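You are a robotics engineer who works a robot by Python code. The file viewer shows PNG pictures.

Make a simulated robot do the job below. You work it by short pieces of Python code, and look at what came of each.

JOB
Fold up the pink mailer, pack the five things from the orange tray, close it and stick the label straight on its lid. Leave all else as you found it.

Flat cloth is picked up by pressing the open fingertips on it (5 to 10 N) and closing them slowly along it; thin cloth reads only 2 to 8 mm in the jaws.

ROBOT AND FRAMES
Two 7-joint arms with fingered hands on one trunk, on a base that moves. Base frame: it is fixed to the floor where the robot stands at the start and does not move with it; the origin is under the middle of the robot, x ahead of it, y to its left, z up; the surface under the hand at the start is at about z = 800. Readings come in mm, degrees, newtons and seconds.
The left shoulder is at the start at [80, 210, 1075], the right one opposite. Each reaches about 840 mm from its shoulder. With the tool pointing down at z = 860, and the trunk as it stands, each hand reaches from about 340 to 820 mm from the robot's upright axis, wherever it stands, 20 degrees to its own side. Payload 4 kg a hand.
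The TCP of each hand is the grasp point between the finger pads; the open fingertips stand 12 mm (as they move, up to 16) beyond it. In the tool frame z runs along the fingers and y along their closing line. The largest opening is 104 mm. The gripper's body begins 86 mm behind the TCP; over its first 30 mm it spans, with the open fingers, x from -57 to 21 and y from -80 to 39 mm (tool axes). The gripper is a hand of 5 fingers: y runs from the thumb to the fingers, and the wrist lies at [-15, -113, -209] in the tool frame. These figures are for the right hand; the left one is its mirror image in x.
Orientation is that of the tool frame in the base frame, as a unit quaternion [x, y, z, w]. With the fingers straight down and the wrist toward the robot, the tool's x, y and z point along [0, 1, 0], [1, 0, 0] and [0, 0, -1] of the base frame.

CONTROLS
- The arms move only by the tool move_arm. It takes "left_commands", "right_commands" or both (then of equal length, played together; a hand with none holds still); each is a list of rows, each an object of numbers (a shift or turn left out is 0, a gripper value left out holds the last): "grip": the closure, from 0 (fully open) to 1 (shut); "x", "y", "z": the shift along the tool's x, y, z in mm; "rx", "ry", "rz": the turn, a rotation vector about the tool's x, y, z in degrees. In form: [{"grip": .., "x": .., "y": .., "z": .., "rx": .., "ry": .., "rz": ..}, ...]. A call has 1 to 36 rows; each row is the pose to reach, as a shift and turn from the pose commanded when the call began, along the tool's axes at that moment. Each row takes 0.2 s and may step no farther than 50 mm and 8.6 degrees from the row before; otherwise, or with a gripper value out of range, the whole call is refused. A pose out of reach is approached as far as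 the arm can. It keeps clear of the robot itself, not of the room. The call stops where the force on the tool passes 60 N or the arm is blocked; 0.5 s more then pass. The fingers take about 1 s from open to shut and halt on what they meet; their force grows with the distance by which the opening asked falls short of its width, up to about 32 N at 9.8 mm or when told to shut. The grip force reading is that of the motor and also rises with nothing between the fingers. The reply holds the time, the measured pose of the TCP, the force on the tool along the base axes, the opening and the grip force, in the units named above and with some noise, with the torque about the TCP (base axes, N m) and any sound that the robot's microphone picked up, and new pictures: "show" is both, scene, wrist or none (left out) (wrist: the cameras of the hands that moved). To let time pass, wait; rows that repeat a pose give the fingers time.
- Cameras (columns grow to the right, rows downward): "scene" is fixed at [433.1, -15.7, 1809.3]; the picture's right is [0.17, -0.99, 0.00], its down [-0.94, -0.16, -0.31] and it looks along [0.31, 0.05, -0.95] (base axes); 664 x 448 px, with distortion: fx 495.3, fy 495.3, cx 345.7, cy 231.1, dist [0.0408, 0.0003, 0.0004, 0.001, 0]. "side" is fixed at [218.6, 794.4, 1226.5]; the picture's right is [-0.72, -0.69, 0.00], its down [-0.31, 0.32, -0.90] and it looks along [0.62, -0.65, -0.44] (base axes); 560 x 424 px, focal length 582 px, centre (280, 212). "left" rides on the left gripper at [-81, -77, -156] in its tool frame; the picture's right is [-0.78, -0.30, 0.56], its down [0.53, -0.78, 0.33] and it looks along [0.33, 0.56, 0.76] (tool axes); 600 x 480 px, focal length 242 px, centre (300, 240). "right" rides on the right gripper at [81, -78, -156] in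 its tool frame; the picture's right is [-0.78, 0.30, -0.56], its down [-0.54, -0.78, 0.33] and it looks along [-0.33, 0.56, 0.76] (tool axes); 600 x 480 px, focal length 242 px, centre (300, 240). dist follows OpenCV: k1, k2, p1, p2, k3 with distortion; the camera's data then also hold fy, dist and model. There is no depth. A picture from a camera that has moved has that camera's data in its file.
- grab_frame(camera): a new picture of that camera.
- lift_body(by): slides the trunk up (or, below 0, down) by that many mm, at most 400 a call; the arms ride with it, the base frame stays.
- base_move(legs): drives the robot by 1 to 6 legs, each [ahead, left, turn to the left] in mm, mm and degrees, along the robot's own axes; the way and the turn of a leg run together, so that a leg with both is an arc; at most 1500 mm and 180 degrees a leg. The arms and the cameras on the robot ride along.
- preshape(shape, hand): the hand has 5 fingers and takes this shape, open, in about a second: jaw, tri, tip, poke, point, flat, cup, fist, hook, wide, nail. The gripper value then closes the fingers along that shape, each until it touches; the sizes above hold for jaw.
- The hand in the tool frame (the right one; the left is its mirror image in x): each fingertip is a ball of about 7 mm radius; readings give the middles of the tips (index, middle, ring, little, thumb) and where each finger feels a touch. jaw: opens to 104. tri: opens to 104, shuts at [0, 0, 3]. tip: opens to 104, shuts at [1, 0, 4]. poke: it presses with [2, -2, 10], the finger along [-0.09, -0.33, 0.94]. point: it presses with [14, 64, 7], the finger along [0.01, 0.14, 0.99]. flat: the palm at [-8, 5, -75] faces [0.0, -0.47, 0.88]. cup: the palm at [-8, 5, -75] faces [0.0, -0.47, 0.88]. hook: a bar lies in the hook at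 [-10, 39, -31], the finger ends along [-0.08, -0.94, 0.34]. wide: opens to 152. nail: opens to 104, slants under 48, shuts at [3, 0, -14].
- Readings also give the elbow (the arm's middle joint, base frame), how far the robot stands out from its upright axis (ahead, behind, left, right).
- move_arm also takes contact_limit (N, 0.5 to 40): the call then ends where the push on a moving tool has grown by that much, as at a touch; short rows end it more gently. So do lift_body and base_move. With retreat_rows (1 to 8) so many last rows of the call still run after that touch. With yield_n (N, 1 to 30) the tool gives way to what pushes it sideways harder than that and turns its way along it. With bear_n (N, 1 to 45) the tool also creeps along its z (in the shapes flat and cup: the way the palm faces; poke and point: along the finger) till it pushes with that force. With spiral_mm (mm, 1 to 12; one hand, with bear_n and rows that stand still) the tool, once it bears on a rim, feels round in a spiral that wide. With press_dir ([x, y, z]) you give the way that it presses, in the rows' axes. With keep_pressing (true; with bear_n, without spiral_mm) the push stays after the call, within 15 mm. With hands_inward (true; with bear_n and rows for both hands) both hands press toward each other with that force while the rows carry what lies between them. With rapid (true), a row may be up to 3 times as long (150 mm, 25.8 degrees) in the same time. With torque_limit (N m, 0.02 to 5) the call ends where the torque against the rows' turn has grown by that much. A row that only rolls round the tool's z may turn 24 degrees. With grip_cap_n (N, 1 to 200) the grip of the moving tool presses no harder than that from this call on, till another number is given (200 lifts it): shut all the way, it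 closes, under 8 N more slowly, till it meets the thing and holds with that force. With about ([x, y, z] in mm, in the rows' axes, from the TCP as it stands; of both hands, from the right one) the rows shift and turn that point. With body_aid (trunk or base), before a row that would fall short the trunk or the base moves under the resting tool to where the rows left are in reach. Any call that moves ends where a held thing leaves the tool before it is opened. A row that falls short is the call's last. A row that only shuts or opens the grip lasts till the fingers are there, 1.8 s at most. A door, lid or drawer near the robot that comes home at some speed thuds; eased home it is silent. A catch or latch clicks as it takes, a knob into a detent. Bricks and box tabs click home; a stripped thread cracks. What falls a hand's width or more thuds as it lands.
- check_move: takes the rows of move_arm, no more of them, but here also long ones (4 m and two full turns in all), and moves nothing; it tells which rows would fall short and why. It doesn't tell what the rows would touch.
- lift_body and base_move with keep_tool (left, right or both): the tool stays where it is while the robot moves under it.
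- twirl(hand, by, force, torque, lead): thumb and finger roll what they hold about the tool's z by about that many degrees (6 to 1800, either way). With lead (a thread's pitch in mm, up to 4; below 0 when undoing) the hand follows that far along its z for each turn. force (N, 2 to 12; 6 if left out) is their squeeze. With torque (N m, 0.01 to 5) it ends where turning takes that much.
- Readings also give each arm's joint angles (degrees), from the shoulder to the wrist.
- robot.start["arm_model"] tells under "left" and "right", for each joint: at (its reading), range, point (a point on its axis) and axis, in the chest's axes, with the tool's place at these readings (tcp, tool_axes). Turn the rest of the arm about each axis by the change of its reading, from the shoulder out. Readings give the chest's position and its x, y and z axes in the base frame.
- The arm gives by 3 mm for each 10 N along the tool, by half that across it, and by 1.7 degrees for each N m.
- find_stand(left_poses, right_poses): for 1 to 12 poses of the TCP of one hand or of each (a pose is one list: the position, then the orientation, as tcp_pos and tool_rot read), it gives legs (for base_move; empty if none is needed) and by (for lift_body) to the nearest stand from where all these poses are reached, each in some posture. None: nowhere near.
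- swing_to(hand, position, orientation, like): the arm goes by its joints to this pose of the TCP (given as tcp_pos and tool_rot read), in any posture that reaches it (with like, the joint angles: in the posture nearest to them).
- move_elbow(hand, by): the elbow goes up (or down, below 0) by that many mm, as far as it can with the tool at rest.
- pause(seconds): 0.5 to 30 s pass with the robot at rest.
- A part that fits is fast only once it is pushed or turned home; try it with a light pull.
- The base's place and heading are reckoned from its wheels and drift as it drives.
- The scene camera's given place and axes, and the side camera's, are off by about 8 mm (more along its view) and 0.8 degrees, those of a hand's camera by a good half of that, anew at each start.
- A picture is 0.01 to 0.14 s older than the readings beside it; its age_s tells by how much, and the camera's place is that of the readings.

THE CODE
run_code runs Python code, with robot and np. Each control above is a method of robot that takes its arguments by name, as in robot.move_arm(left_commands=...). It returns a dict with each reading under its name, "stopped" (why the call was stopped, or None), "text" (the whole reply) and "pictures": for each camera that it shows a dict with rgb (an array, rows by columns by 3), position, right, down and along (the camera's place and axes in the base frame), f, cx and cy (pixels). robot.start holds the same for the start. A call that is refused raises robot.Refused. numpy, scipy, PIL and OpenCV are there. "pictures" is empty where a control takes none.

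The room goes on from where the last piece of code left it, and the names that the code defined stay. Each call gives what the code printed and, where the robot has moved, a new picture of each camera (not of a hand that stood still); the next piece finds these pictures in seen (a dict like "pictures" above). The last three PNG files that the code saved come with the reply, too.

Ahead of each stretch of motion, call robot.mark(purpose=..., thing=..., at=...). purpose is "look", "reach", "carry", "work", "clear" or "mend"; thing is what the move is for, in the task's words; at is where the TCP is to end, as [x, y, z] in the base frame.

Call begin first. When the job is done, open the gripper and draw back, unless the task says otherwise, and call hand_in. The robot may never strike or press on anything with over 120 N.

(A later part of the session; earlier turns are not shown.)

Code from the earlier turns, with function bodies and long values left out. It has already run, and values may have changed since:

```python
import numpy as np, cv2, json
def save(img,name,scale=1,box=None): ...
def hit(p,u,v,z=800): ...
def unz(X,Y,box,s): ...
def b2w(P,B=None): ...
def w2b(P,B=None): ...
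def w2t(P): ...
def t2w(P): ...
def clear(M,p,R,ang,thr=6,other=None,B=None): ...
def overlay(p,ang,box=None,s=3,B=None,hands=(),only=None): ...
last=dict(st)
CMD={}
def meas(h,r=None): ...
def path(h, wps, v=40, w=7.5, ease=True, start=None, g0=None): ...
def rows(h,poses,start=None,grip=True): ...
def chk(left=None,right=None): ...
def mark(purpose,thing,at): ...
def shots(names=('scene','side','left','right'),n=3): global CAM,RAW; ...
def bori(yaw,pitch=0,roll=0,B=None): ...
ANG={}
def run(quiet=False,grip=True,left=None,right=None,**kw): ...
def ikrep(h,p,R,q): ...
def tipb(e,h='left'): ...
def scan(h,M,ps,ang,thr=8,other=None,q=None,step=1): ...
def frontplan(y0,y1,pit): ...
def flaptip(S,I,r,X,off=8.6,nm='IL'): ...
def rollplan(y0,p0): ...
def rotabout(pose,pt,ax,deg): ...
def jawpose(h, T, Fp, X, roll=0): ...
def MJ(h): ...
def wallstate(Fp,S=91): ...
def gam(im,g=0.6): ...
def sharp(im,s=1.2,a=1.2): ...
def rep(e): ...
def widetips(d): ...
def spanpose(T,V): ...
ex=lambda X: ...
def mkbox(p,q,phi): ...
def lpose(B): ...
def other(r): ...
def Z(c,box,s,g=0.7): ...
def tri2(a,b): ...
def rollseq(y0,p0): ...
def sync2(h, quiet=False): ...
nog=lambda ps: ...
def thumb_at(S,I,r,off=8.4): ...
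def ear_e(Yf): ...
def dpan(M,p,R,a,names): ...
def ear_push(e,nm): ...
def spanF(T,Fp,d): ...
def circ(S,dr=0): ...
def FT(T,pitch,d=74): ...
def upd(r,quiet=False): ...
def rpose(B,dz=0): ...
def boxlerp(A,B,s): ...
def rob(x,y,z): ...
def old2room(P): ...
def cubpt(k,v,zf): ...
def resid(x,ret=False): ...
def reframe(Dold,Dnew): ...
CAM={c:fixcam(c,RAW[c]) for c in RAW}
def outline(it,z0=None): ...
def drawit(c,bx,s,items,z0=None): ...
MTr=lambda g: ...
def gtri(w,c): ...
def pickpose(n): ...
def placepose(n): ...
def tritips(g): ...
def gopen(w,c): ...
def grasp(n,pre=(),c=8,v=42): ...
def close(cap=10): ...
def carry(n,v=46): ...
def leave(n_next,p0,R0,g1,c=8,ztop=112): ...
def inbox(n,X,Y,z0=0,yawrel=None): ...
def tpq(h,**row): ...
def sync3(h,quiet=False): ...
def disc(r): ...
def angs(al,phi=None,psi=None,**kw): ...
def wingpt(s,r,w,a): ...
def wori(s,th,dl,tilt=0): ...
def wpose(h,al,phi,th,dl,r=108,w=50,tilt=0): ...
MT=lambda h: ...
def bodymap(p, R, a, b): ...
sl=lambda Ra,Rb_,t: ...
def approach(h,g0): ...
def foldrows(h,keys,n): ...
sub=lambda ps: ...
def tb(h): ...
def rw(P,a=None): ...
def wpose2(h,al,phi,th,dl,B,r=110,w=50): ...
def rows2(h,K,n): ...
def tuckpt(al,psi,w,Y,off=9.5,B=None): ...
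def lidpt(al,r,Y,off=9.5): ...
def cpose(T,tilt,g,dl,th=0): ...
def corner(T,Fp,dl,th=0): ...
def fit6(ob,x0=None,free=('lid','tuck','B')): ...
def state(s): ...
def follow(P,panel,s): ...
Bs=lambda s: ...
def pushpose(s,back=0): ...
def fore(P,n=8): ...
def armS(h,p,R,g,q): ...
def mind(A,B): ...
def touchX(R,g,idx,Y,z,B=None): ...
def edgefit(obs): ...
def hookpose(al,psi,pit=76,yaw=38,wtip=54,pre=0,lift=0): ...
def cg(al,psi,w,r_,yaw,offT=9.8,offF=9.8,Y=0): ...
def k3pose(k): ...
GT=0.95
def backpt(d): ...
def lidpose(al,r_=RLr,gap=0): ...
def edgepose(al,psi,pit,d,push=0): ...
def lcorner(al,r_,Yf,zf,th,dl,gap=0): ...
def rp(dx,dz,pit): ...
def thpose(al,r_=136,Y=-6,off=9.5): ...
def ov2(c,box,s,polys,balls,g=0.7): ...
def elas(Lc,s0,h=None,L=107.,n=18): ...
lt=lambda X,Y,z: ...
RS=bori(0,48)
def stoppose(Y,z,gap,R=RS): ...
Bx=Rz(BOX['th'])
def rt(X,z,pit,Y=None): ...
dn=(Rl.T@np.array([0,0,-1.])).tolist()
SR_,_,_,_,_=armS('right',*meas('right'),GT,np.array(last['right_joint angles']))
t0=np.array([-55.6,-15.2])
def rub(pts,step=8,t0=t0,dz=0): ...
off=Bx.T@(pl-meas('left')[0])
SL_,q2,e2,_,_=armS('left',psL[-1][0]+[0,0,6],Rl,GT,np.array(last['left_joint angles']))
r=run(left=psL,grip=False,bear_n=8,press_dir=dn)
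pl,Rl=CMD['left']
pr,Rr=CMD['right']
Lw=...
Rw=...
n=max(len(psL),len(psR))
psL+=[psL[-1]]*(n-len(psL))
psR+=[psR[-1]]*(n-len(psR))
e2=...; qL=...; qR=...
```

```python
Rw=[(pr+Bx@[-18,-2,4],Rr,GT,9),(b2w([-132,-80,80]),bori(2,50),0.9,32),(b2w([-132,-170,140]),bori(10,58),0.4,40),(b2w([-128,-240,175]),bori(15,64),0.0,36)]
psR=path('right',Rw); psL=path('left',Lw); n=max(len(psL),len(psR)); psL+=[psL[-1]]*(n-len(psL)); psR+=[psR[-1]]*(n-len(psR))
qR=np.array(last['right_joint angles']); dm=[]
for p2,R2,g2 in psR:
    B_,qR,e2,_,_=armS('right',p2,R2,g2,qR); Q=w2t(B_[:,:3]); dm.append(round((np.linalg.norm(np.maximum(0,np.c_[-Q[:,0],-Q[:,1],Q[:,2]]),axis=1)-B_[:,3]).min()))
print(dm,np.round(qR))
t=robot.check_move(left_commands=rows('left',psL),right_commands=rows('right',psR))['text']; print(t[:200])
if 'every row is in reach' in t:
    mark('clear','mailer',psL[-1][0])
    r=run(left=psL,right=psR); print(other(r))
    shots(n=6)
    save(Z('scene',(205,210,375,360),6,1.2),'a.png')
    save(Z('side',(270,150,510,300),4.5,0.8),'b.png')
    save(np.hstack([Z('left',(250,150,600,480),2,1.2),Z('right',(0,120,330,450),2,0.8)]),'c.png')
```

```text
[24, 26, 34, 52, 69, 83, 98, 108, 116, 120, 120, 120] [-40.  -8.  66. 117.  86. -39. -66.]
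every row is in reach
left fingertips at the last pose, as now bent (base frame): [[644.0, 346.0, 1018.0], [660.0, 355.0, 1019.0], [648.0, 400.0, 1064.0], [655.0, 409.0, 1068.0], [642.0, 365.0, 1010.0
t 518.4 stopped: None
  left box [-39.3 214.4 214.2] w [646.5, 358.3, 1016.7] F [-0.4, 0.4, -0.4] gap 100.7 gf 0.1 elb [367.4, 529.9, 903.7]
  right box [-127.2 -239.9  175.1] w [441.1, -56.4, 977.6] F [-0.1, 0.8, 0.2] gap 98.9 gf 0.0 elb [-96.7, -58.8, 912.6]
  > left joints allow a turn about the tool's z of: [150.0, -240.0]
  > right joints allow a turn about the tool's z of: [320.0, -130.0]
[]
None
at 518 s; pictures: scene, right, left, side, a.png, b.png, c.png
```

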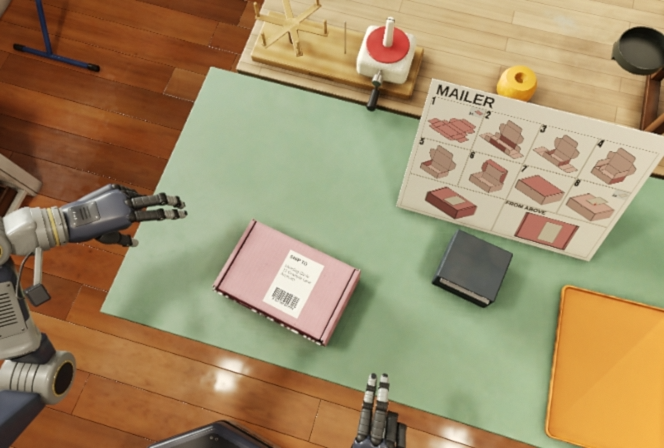

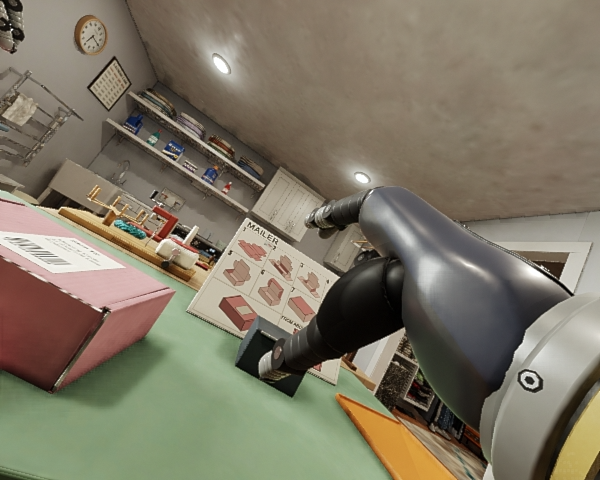

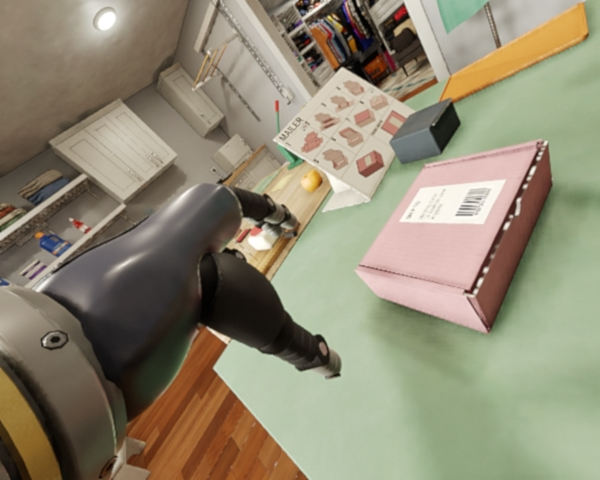

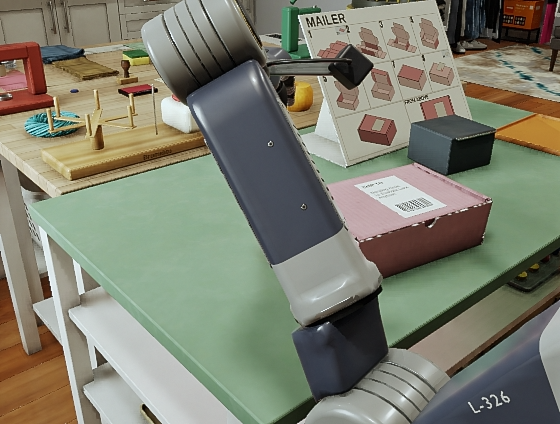

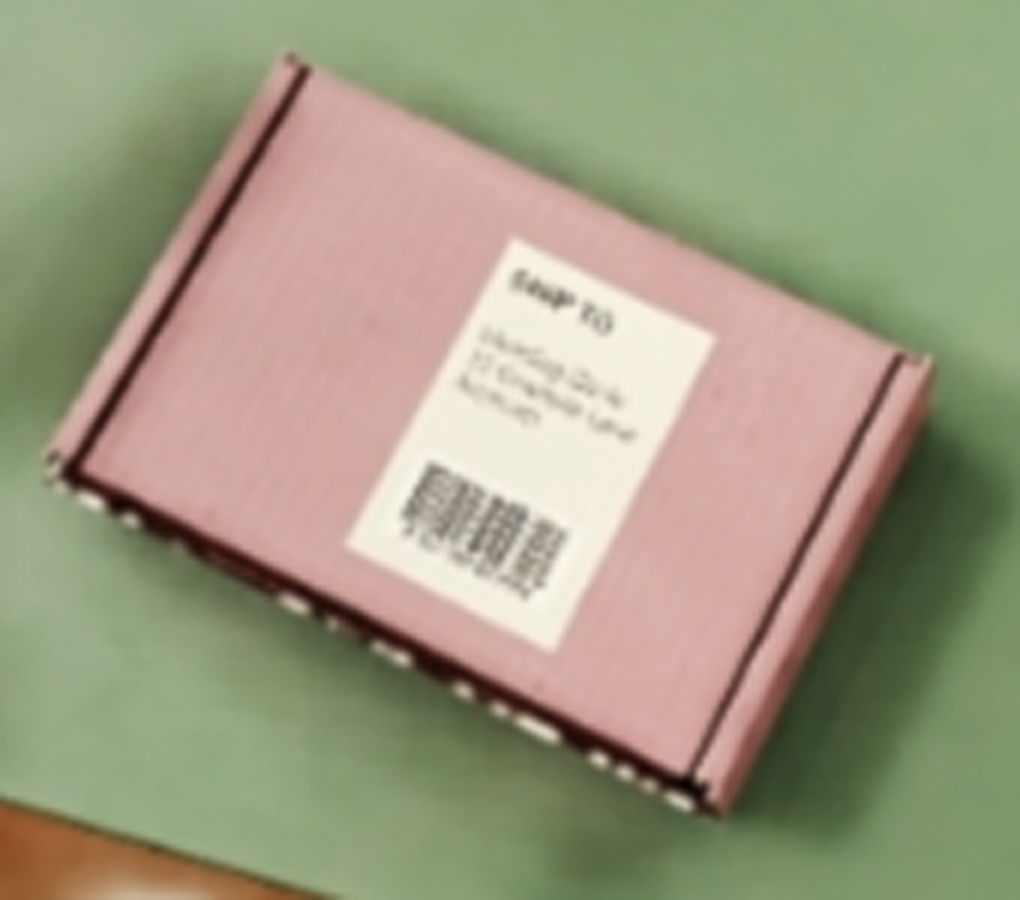

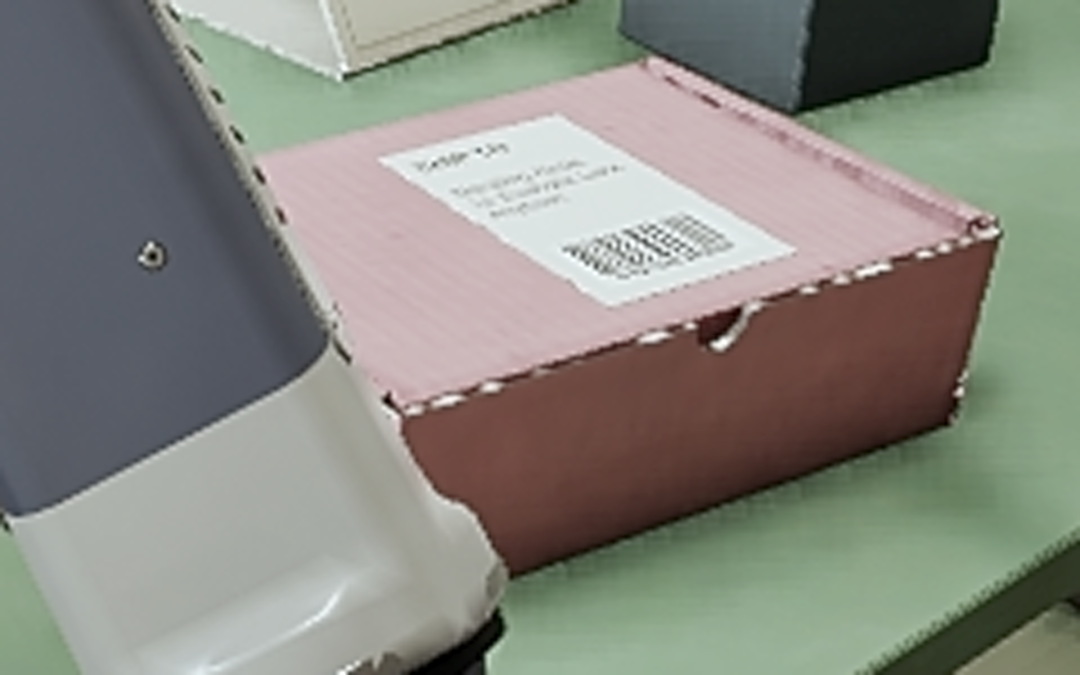

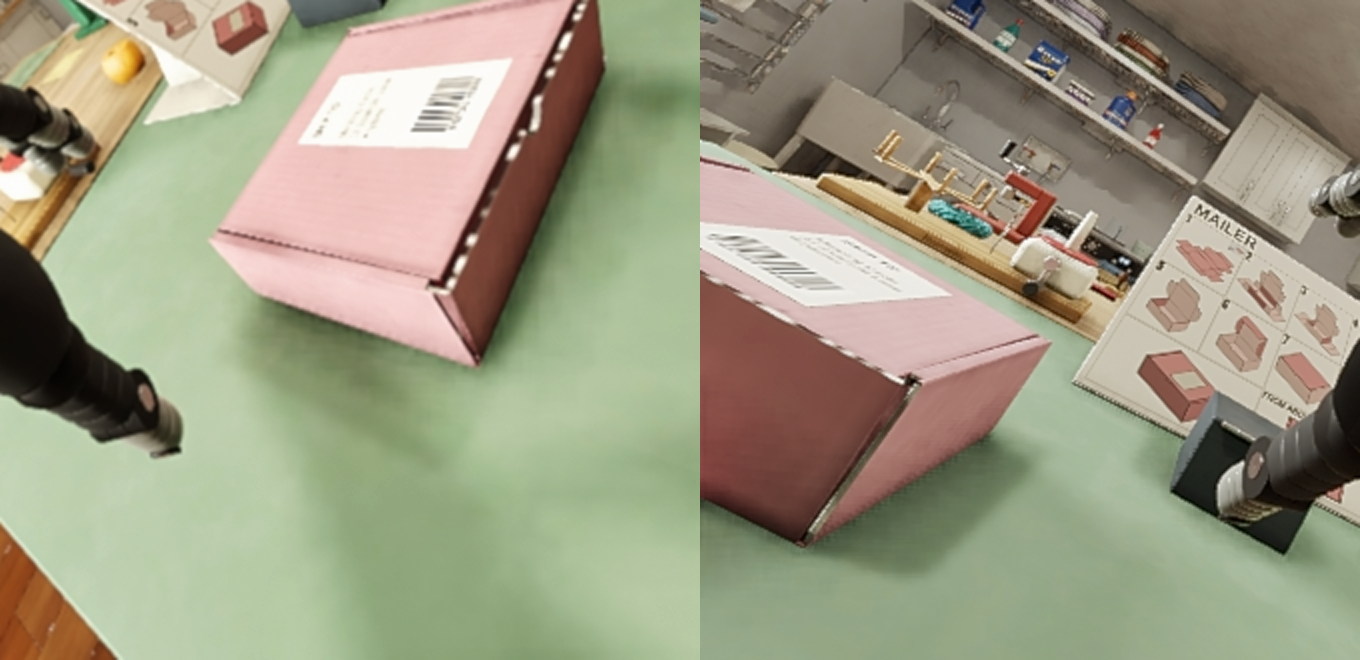

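```python
b1=(205,210,375,360); b2=(270,150,510,300)
g=lambda u,v,z: w2b(hit(CAM['scene'],*unz(u,v,b1,6),802.5+z))
Ld={'FL':g(82,468,70),'FR':g(690,779,70),'BR':g(894,355,74.5),'BL':g(311,66,74.5)}
Lb={'FL':g(345,545,71),'FR':g(556,653,71),'BR':g(717,334,74.5),'BL':g(511,236,74.5)}
def hd(Q):
    u=(Q['BL']+Q['BR']-Q['FL']-Q['FR'])/2; v=(Q['FL']+Q['BL']-Q['FR']-Q['BR'])/2
    return np.round([np.degrees(np.arctan2(u[1],u[0])),np.degrees(np.arctan2(v[1],v[0]))-90,np.linalg.norm(u),np.linalg.norm(v)],1),np.round(np.mean(list(Q.values()),0),1)
print('lid',hd(Ld)); print('label',hd(Lb))
for k,(a_,b_) in {'labFL':((345,545),(610,307)),'labFR':((556,653),(799,251)),'labBR':((717,334),(558,113)),'labBL':((511,236),(377,159))}.items():
    X,res=tri2(('scene',*a_,b1,6),('side',*b_,b2,4.5)); print(k,np.round(w2b(X),1))
save(overlay(CAM['left'],ANG,(345,190,525,345),6,only=['SL','PL','F']),'a.png')
save(overlay(CAM['right'],ANG,(20,265,200,405),6,only=['SR','PR','F']),'b.png')
save(np.hstack([cv2.resize(robot.start['pictures']['scene']['rgb'],None,fx=1.2,fy=1.2),cv2.resize(np.asarray(CAM['scene']['rgb']).astype(np.uint8),None,fx=1.2,fy=1.2)]),'c.png')
```

```text
lid (array([  0.7,  -0.3, 151.5, 221.9]), array([ 1.4, -0.2, 72.2]))
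label (array([  0.6,   0.2, 114.6,  77. ]), array([ -1.2, -17. ,  72.8]))
labFL [-58.   21.6  69.4]
labFR [-58.  -55.6  69.4]
labBR [ 56.6 -54.5  73.7]
labBL [56.3 22.6 73.1]
at 518 s; pictures: a.png, b.png, c.png
```

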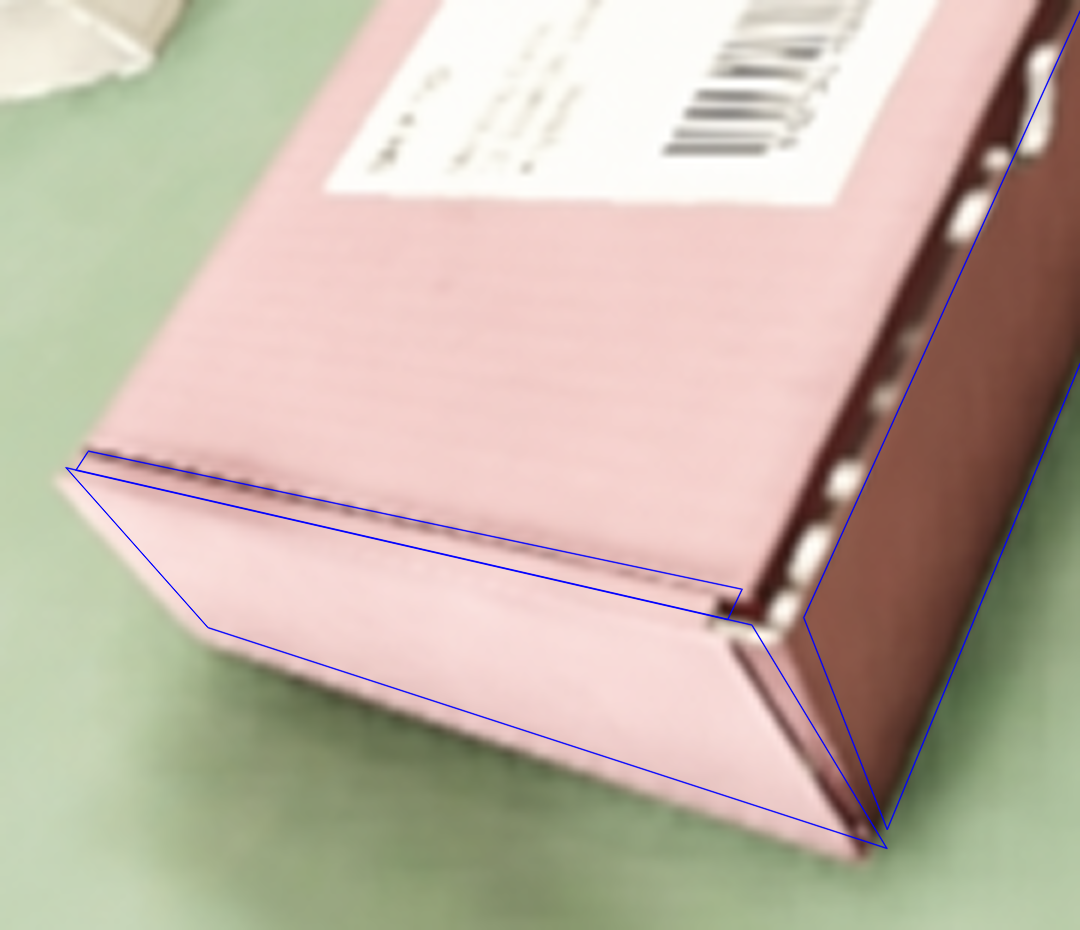

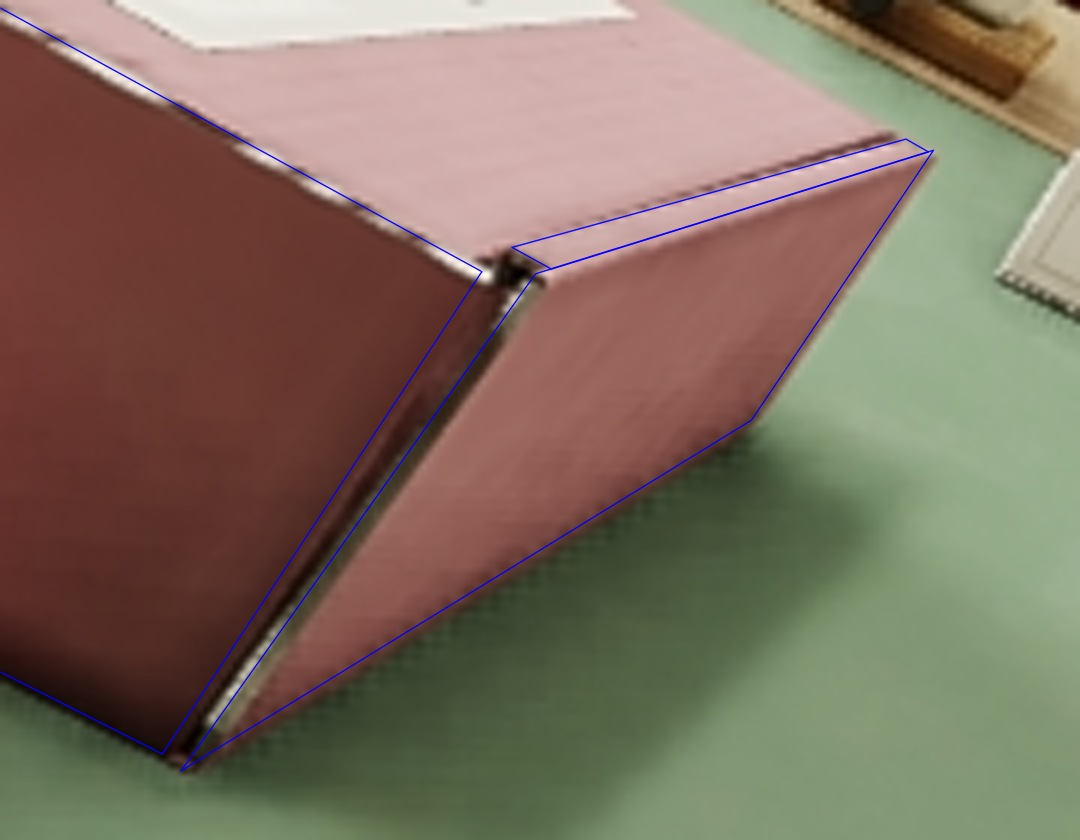

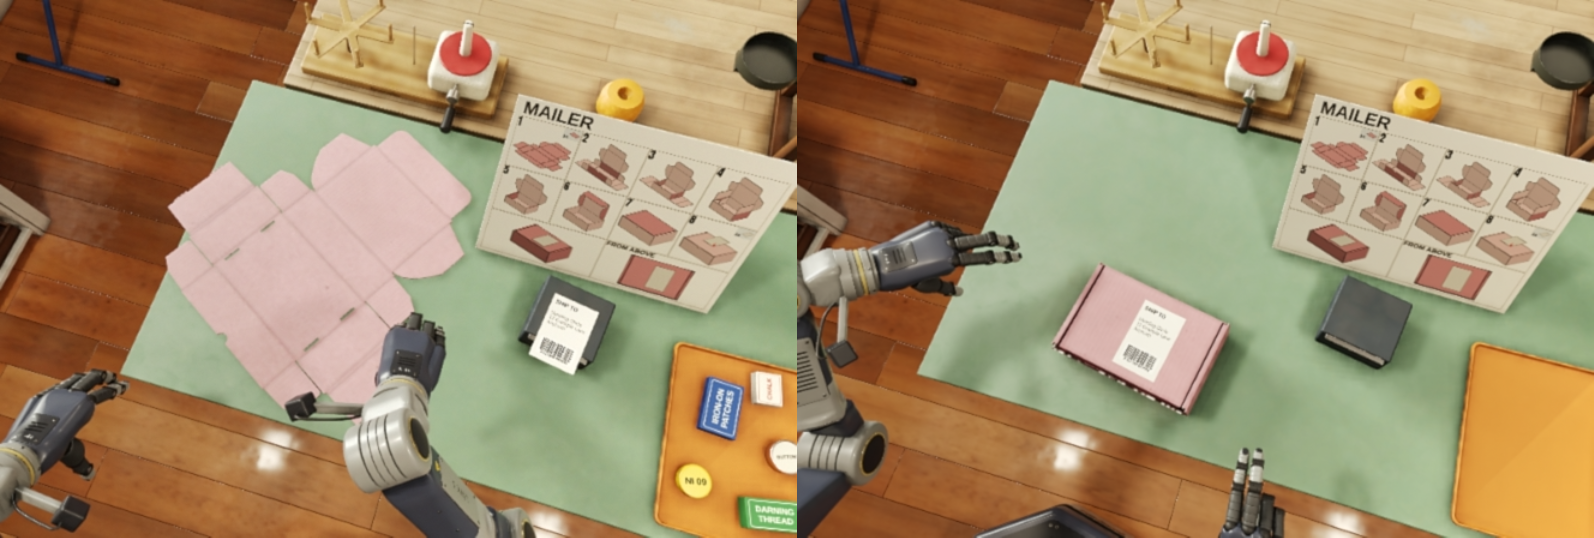

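Request:
hand_in()

```text
Handed in.
```

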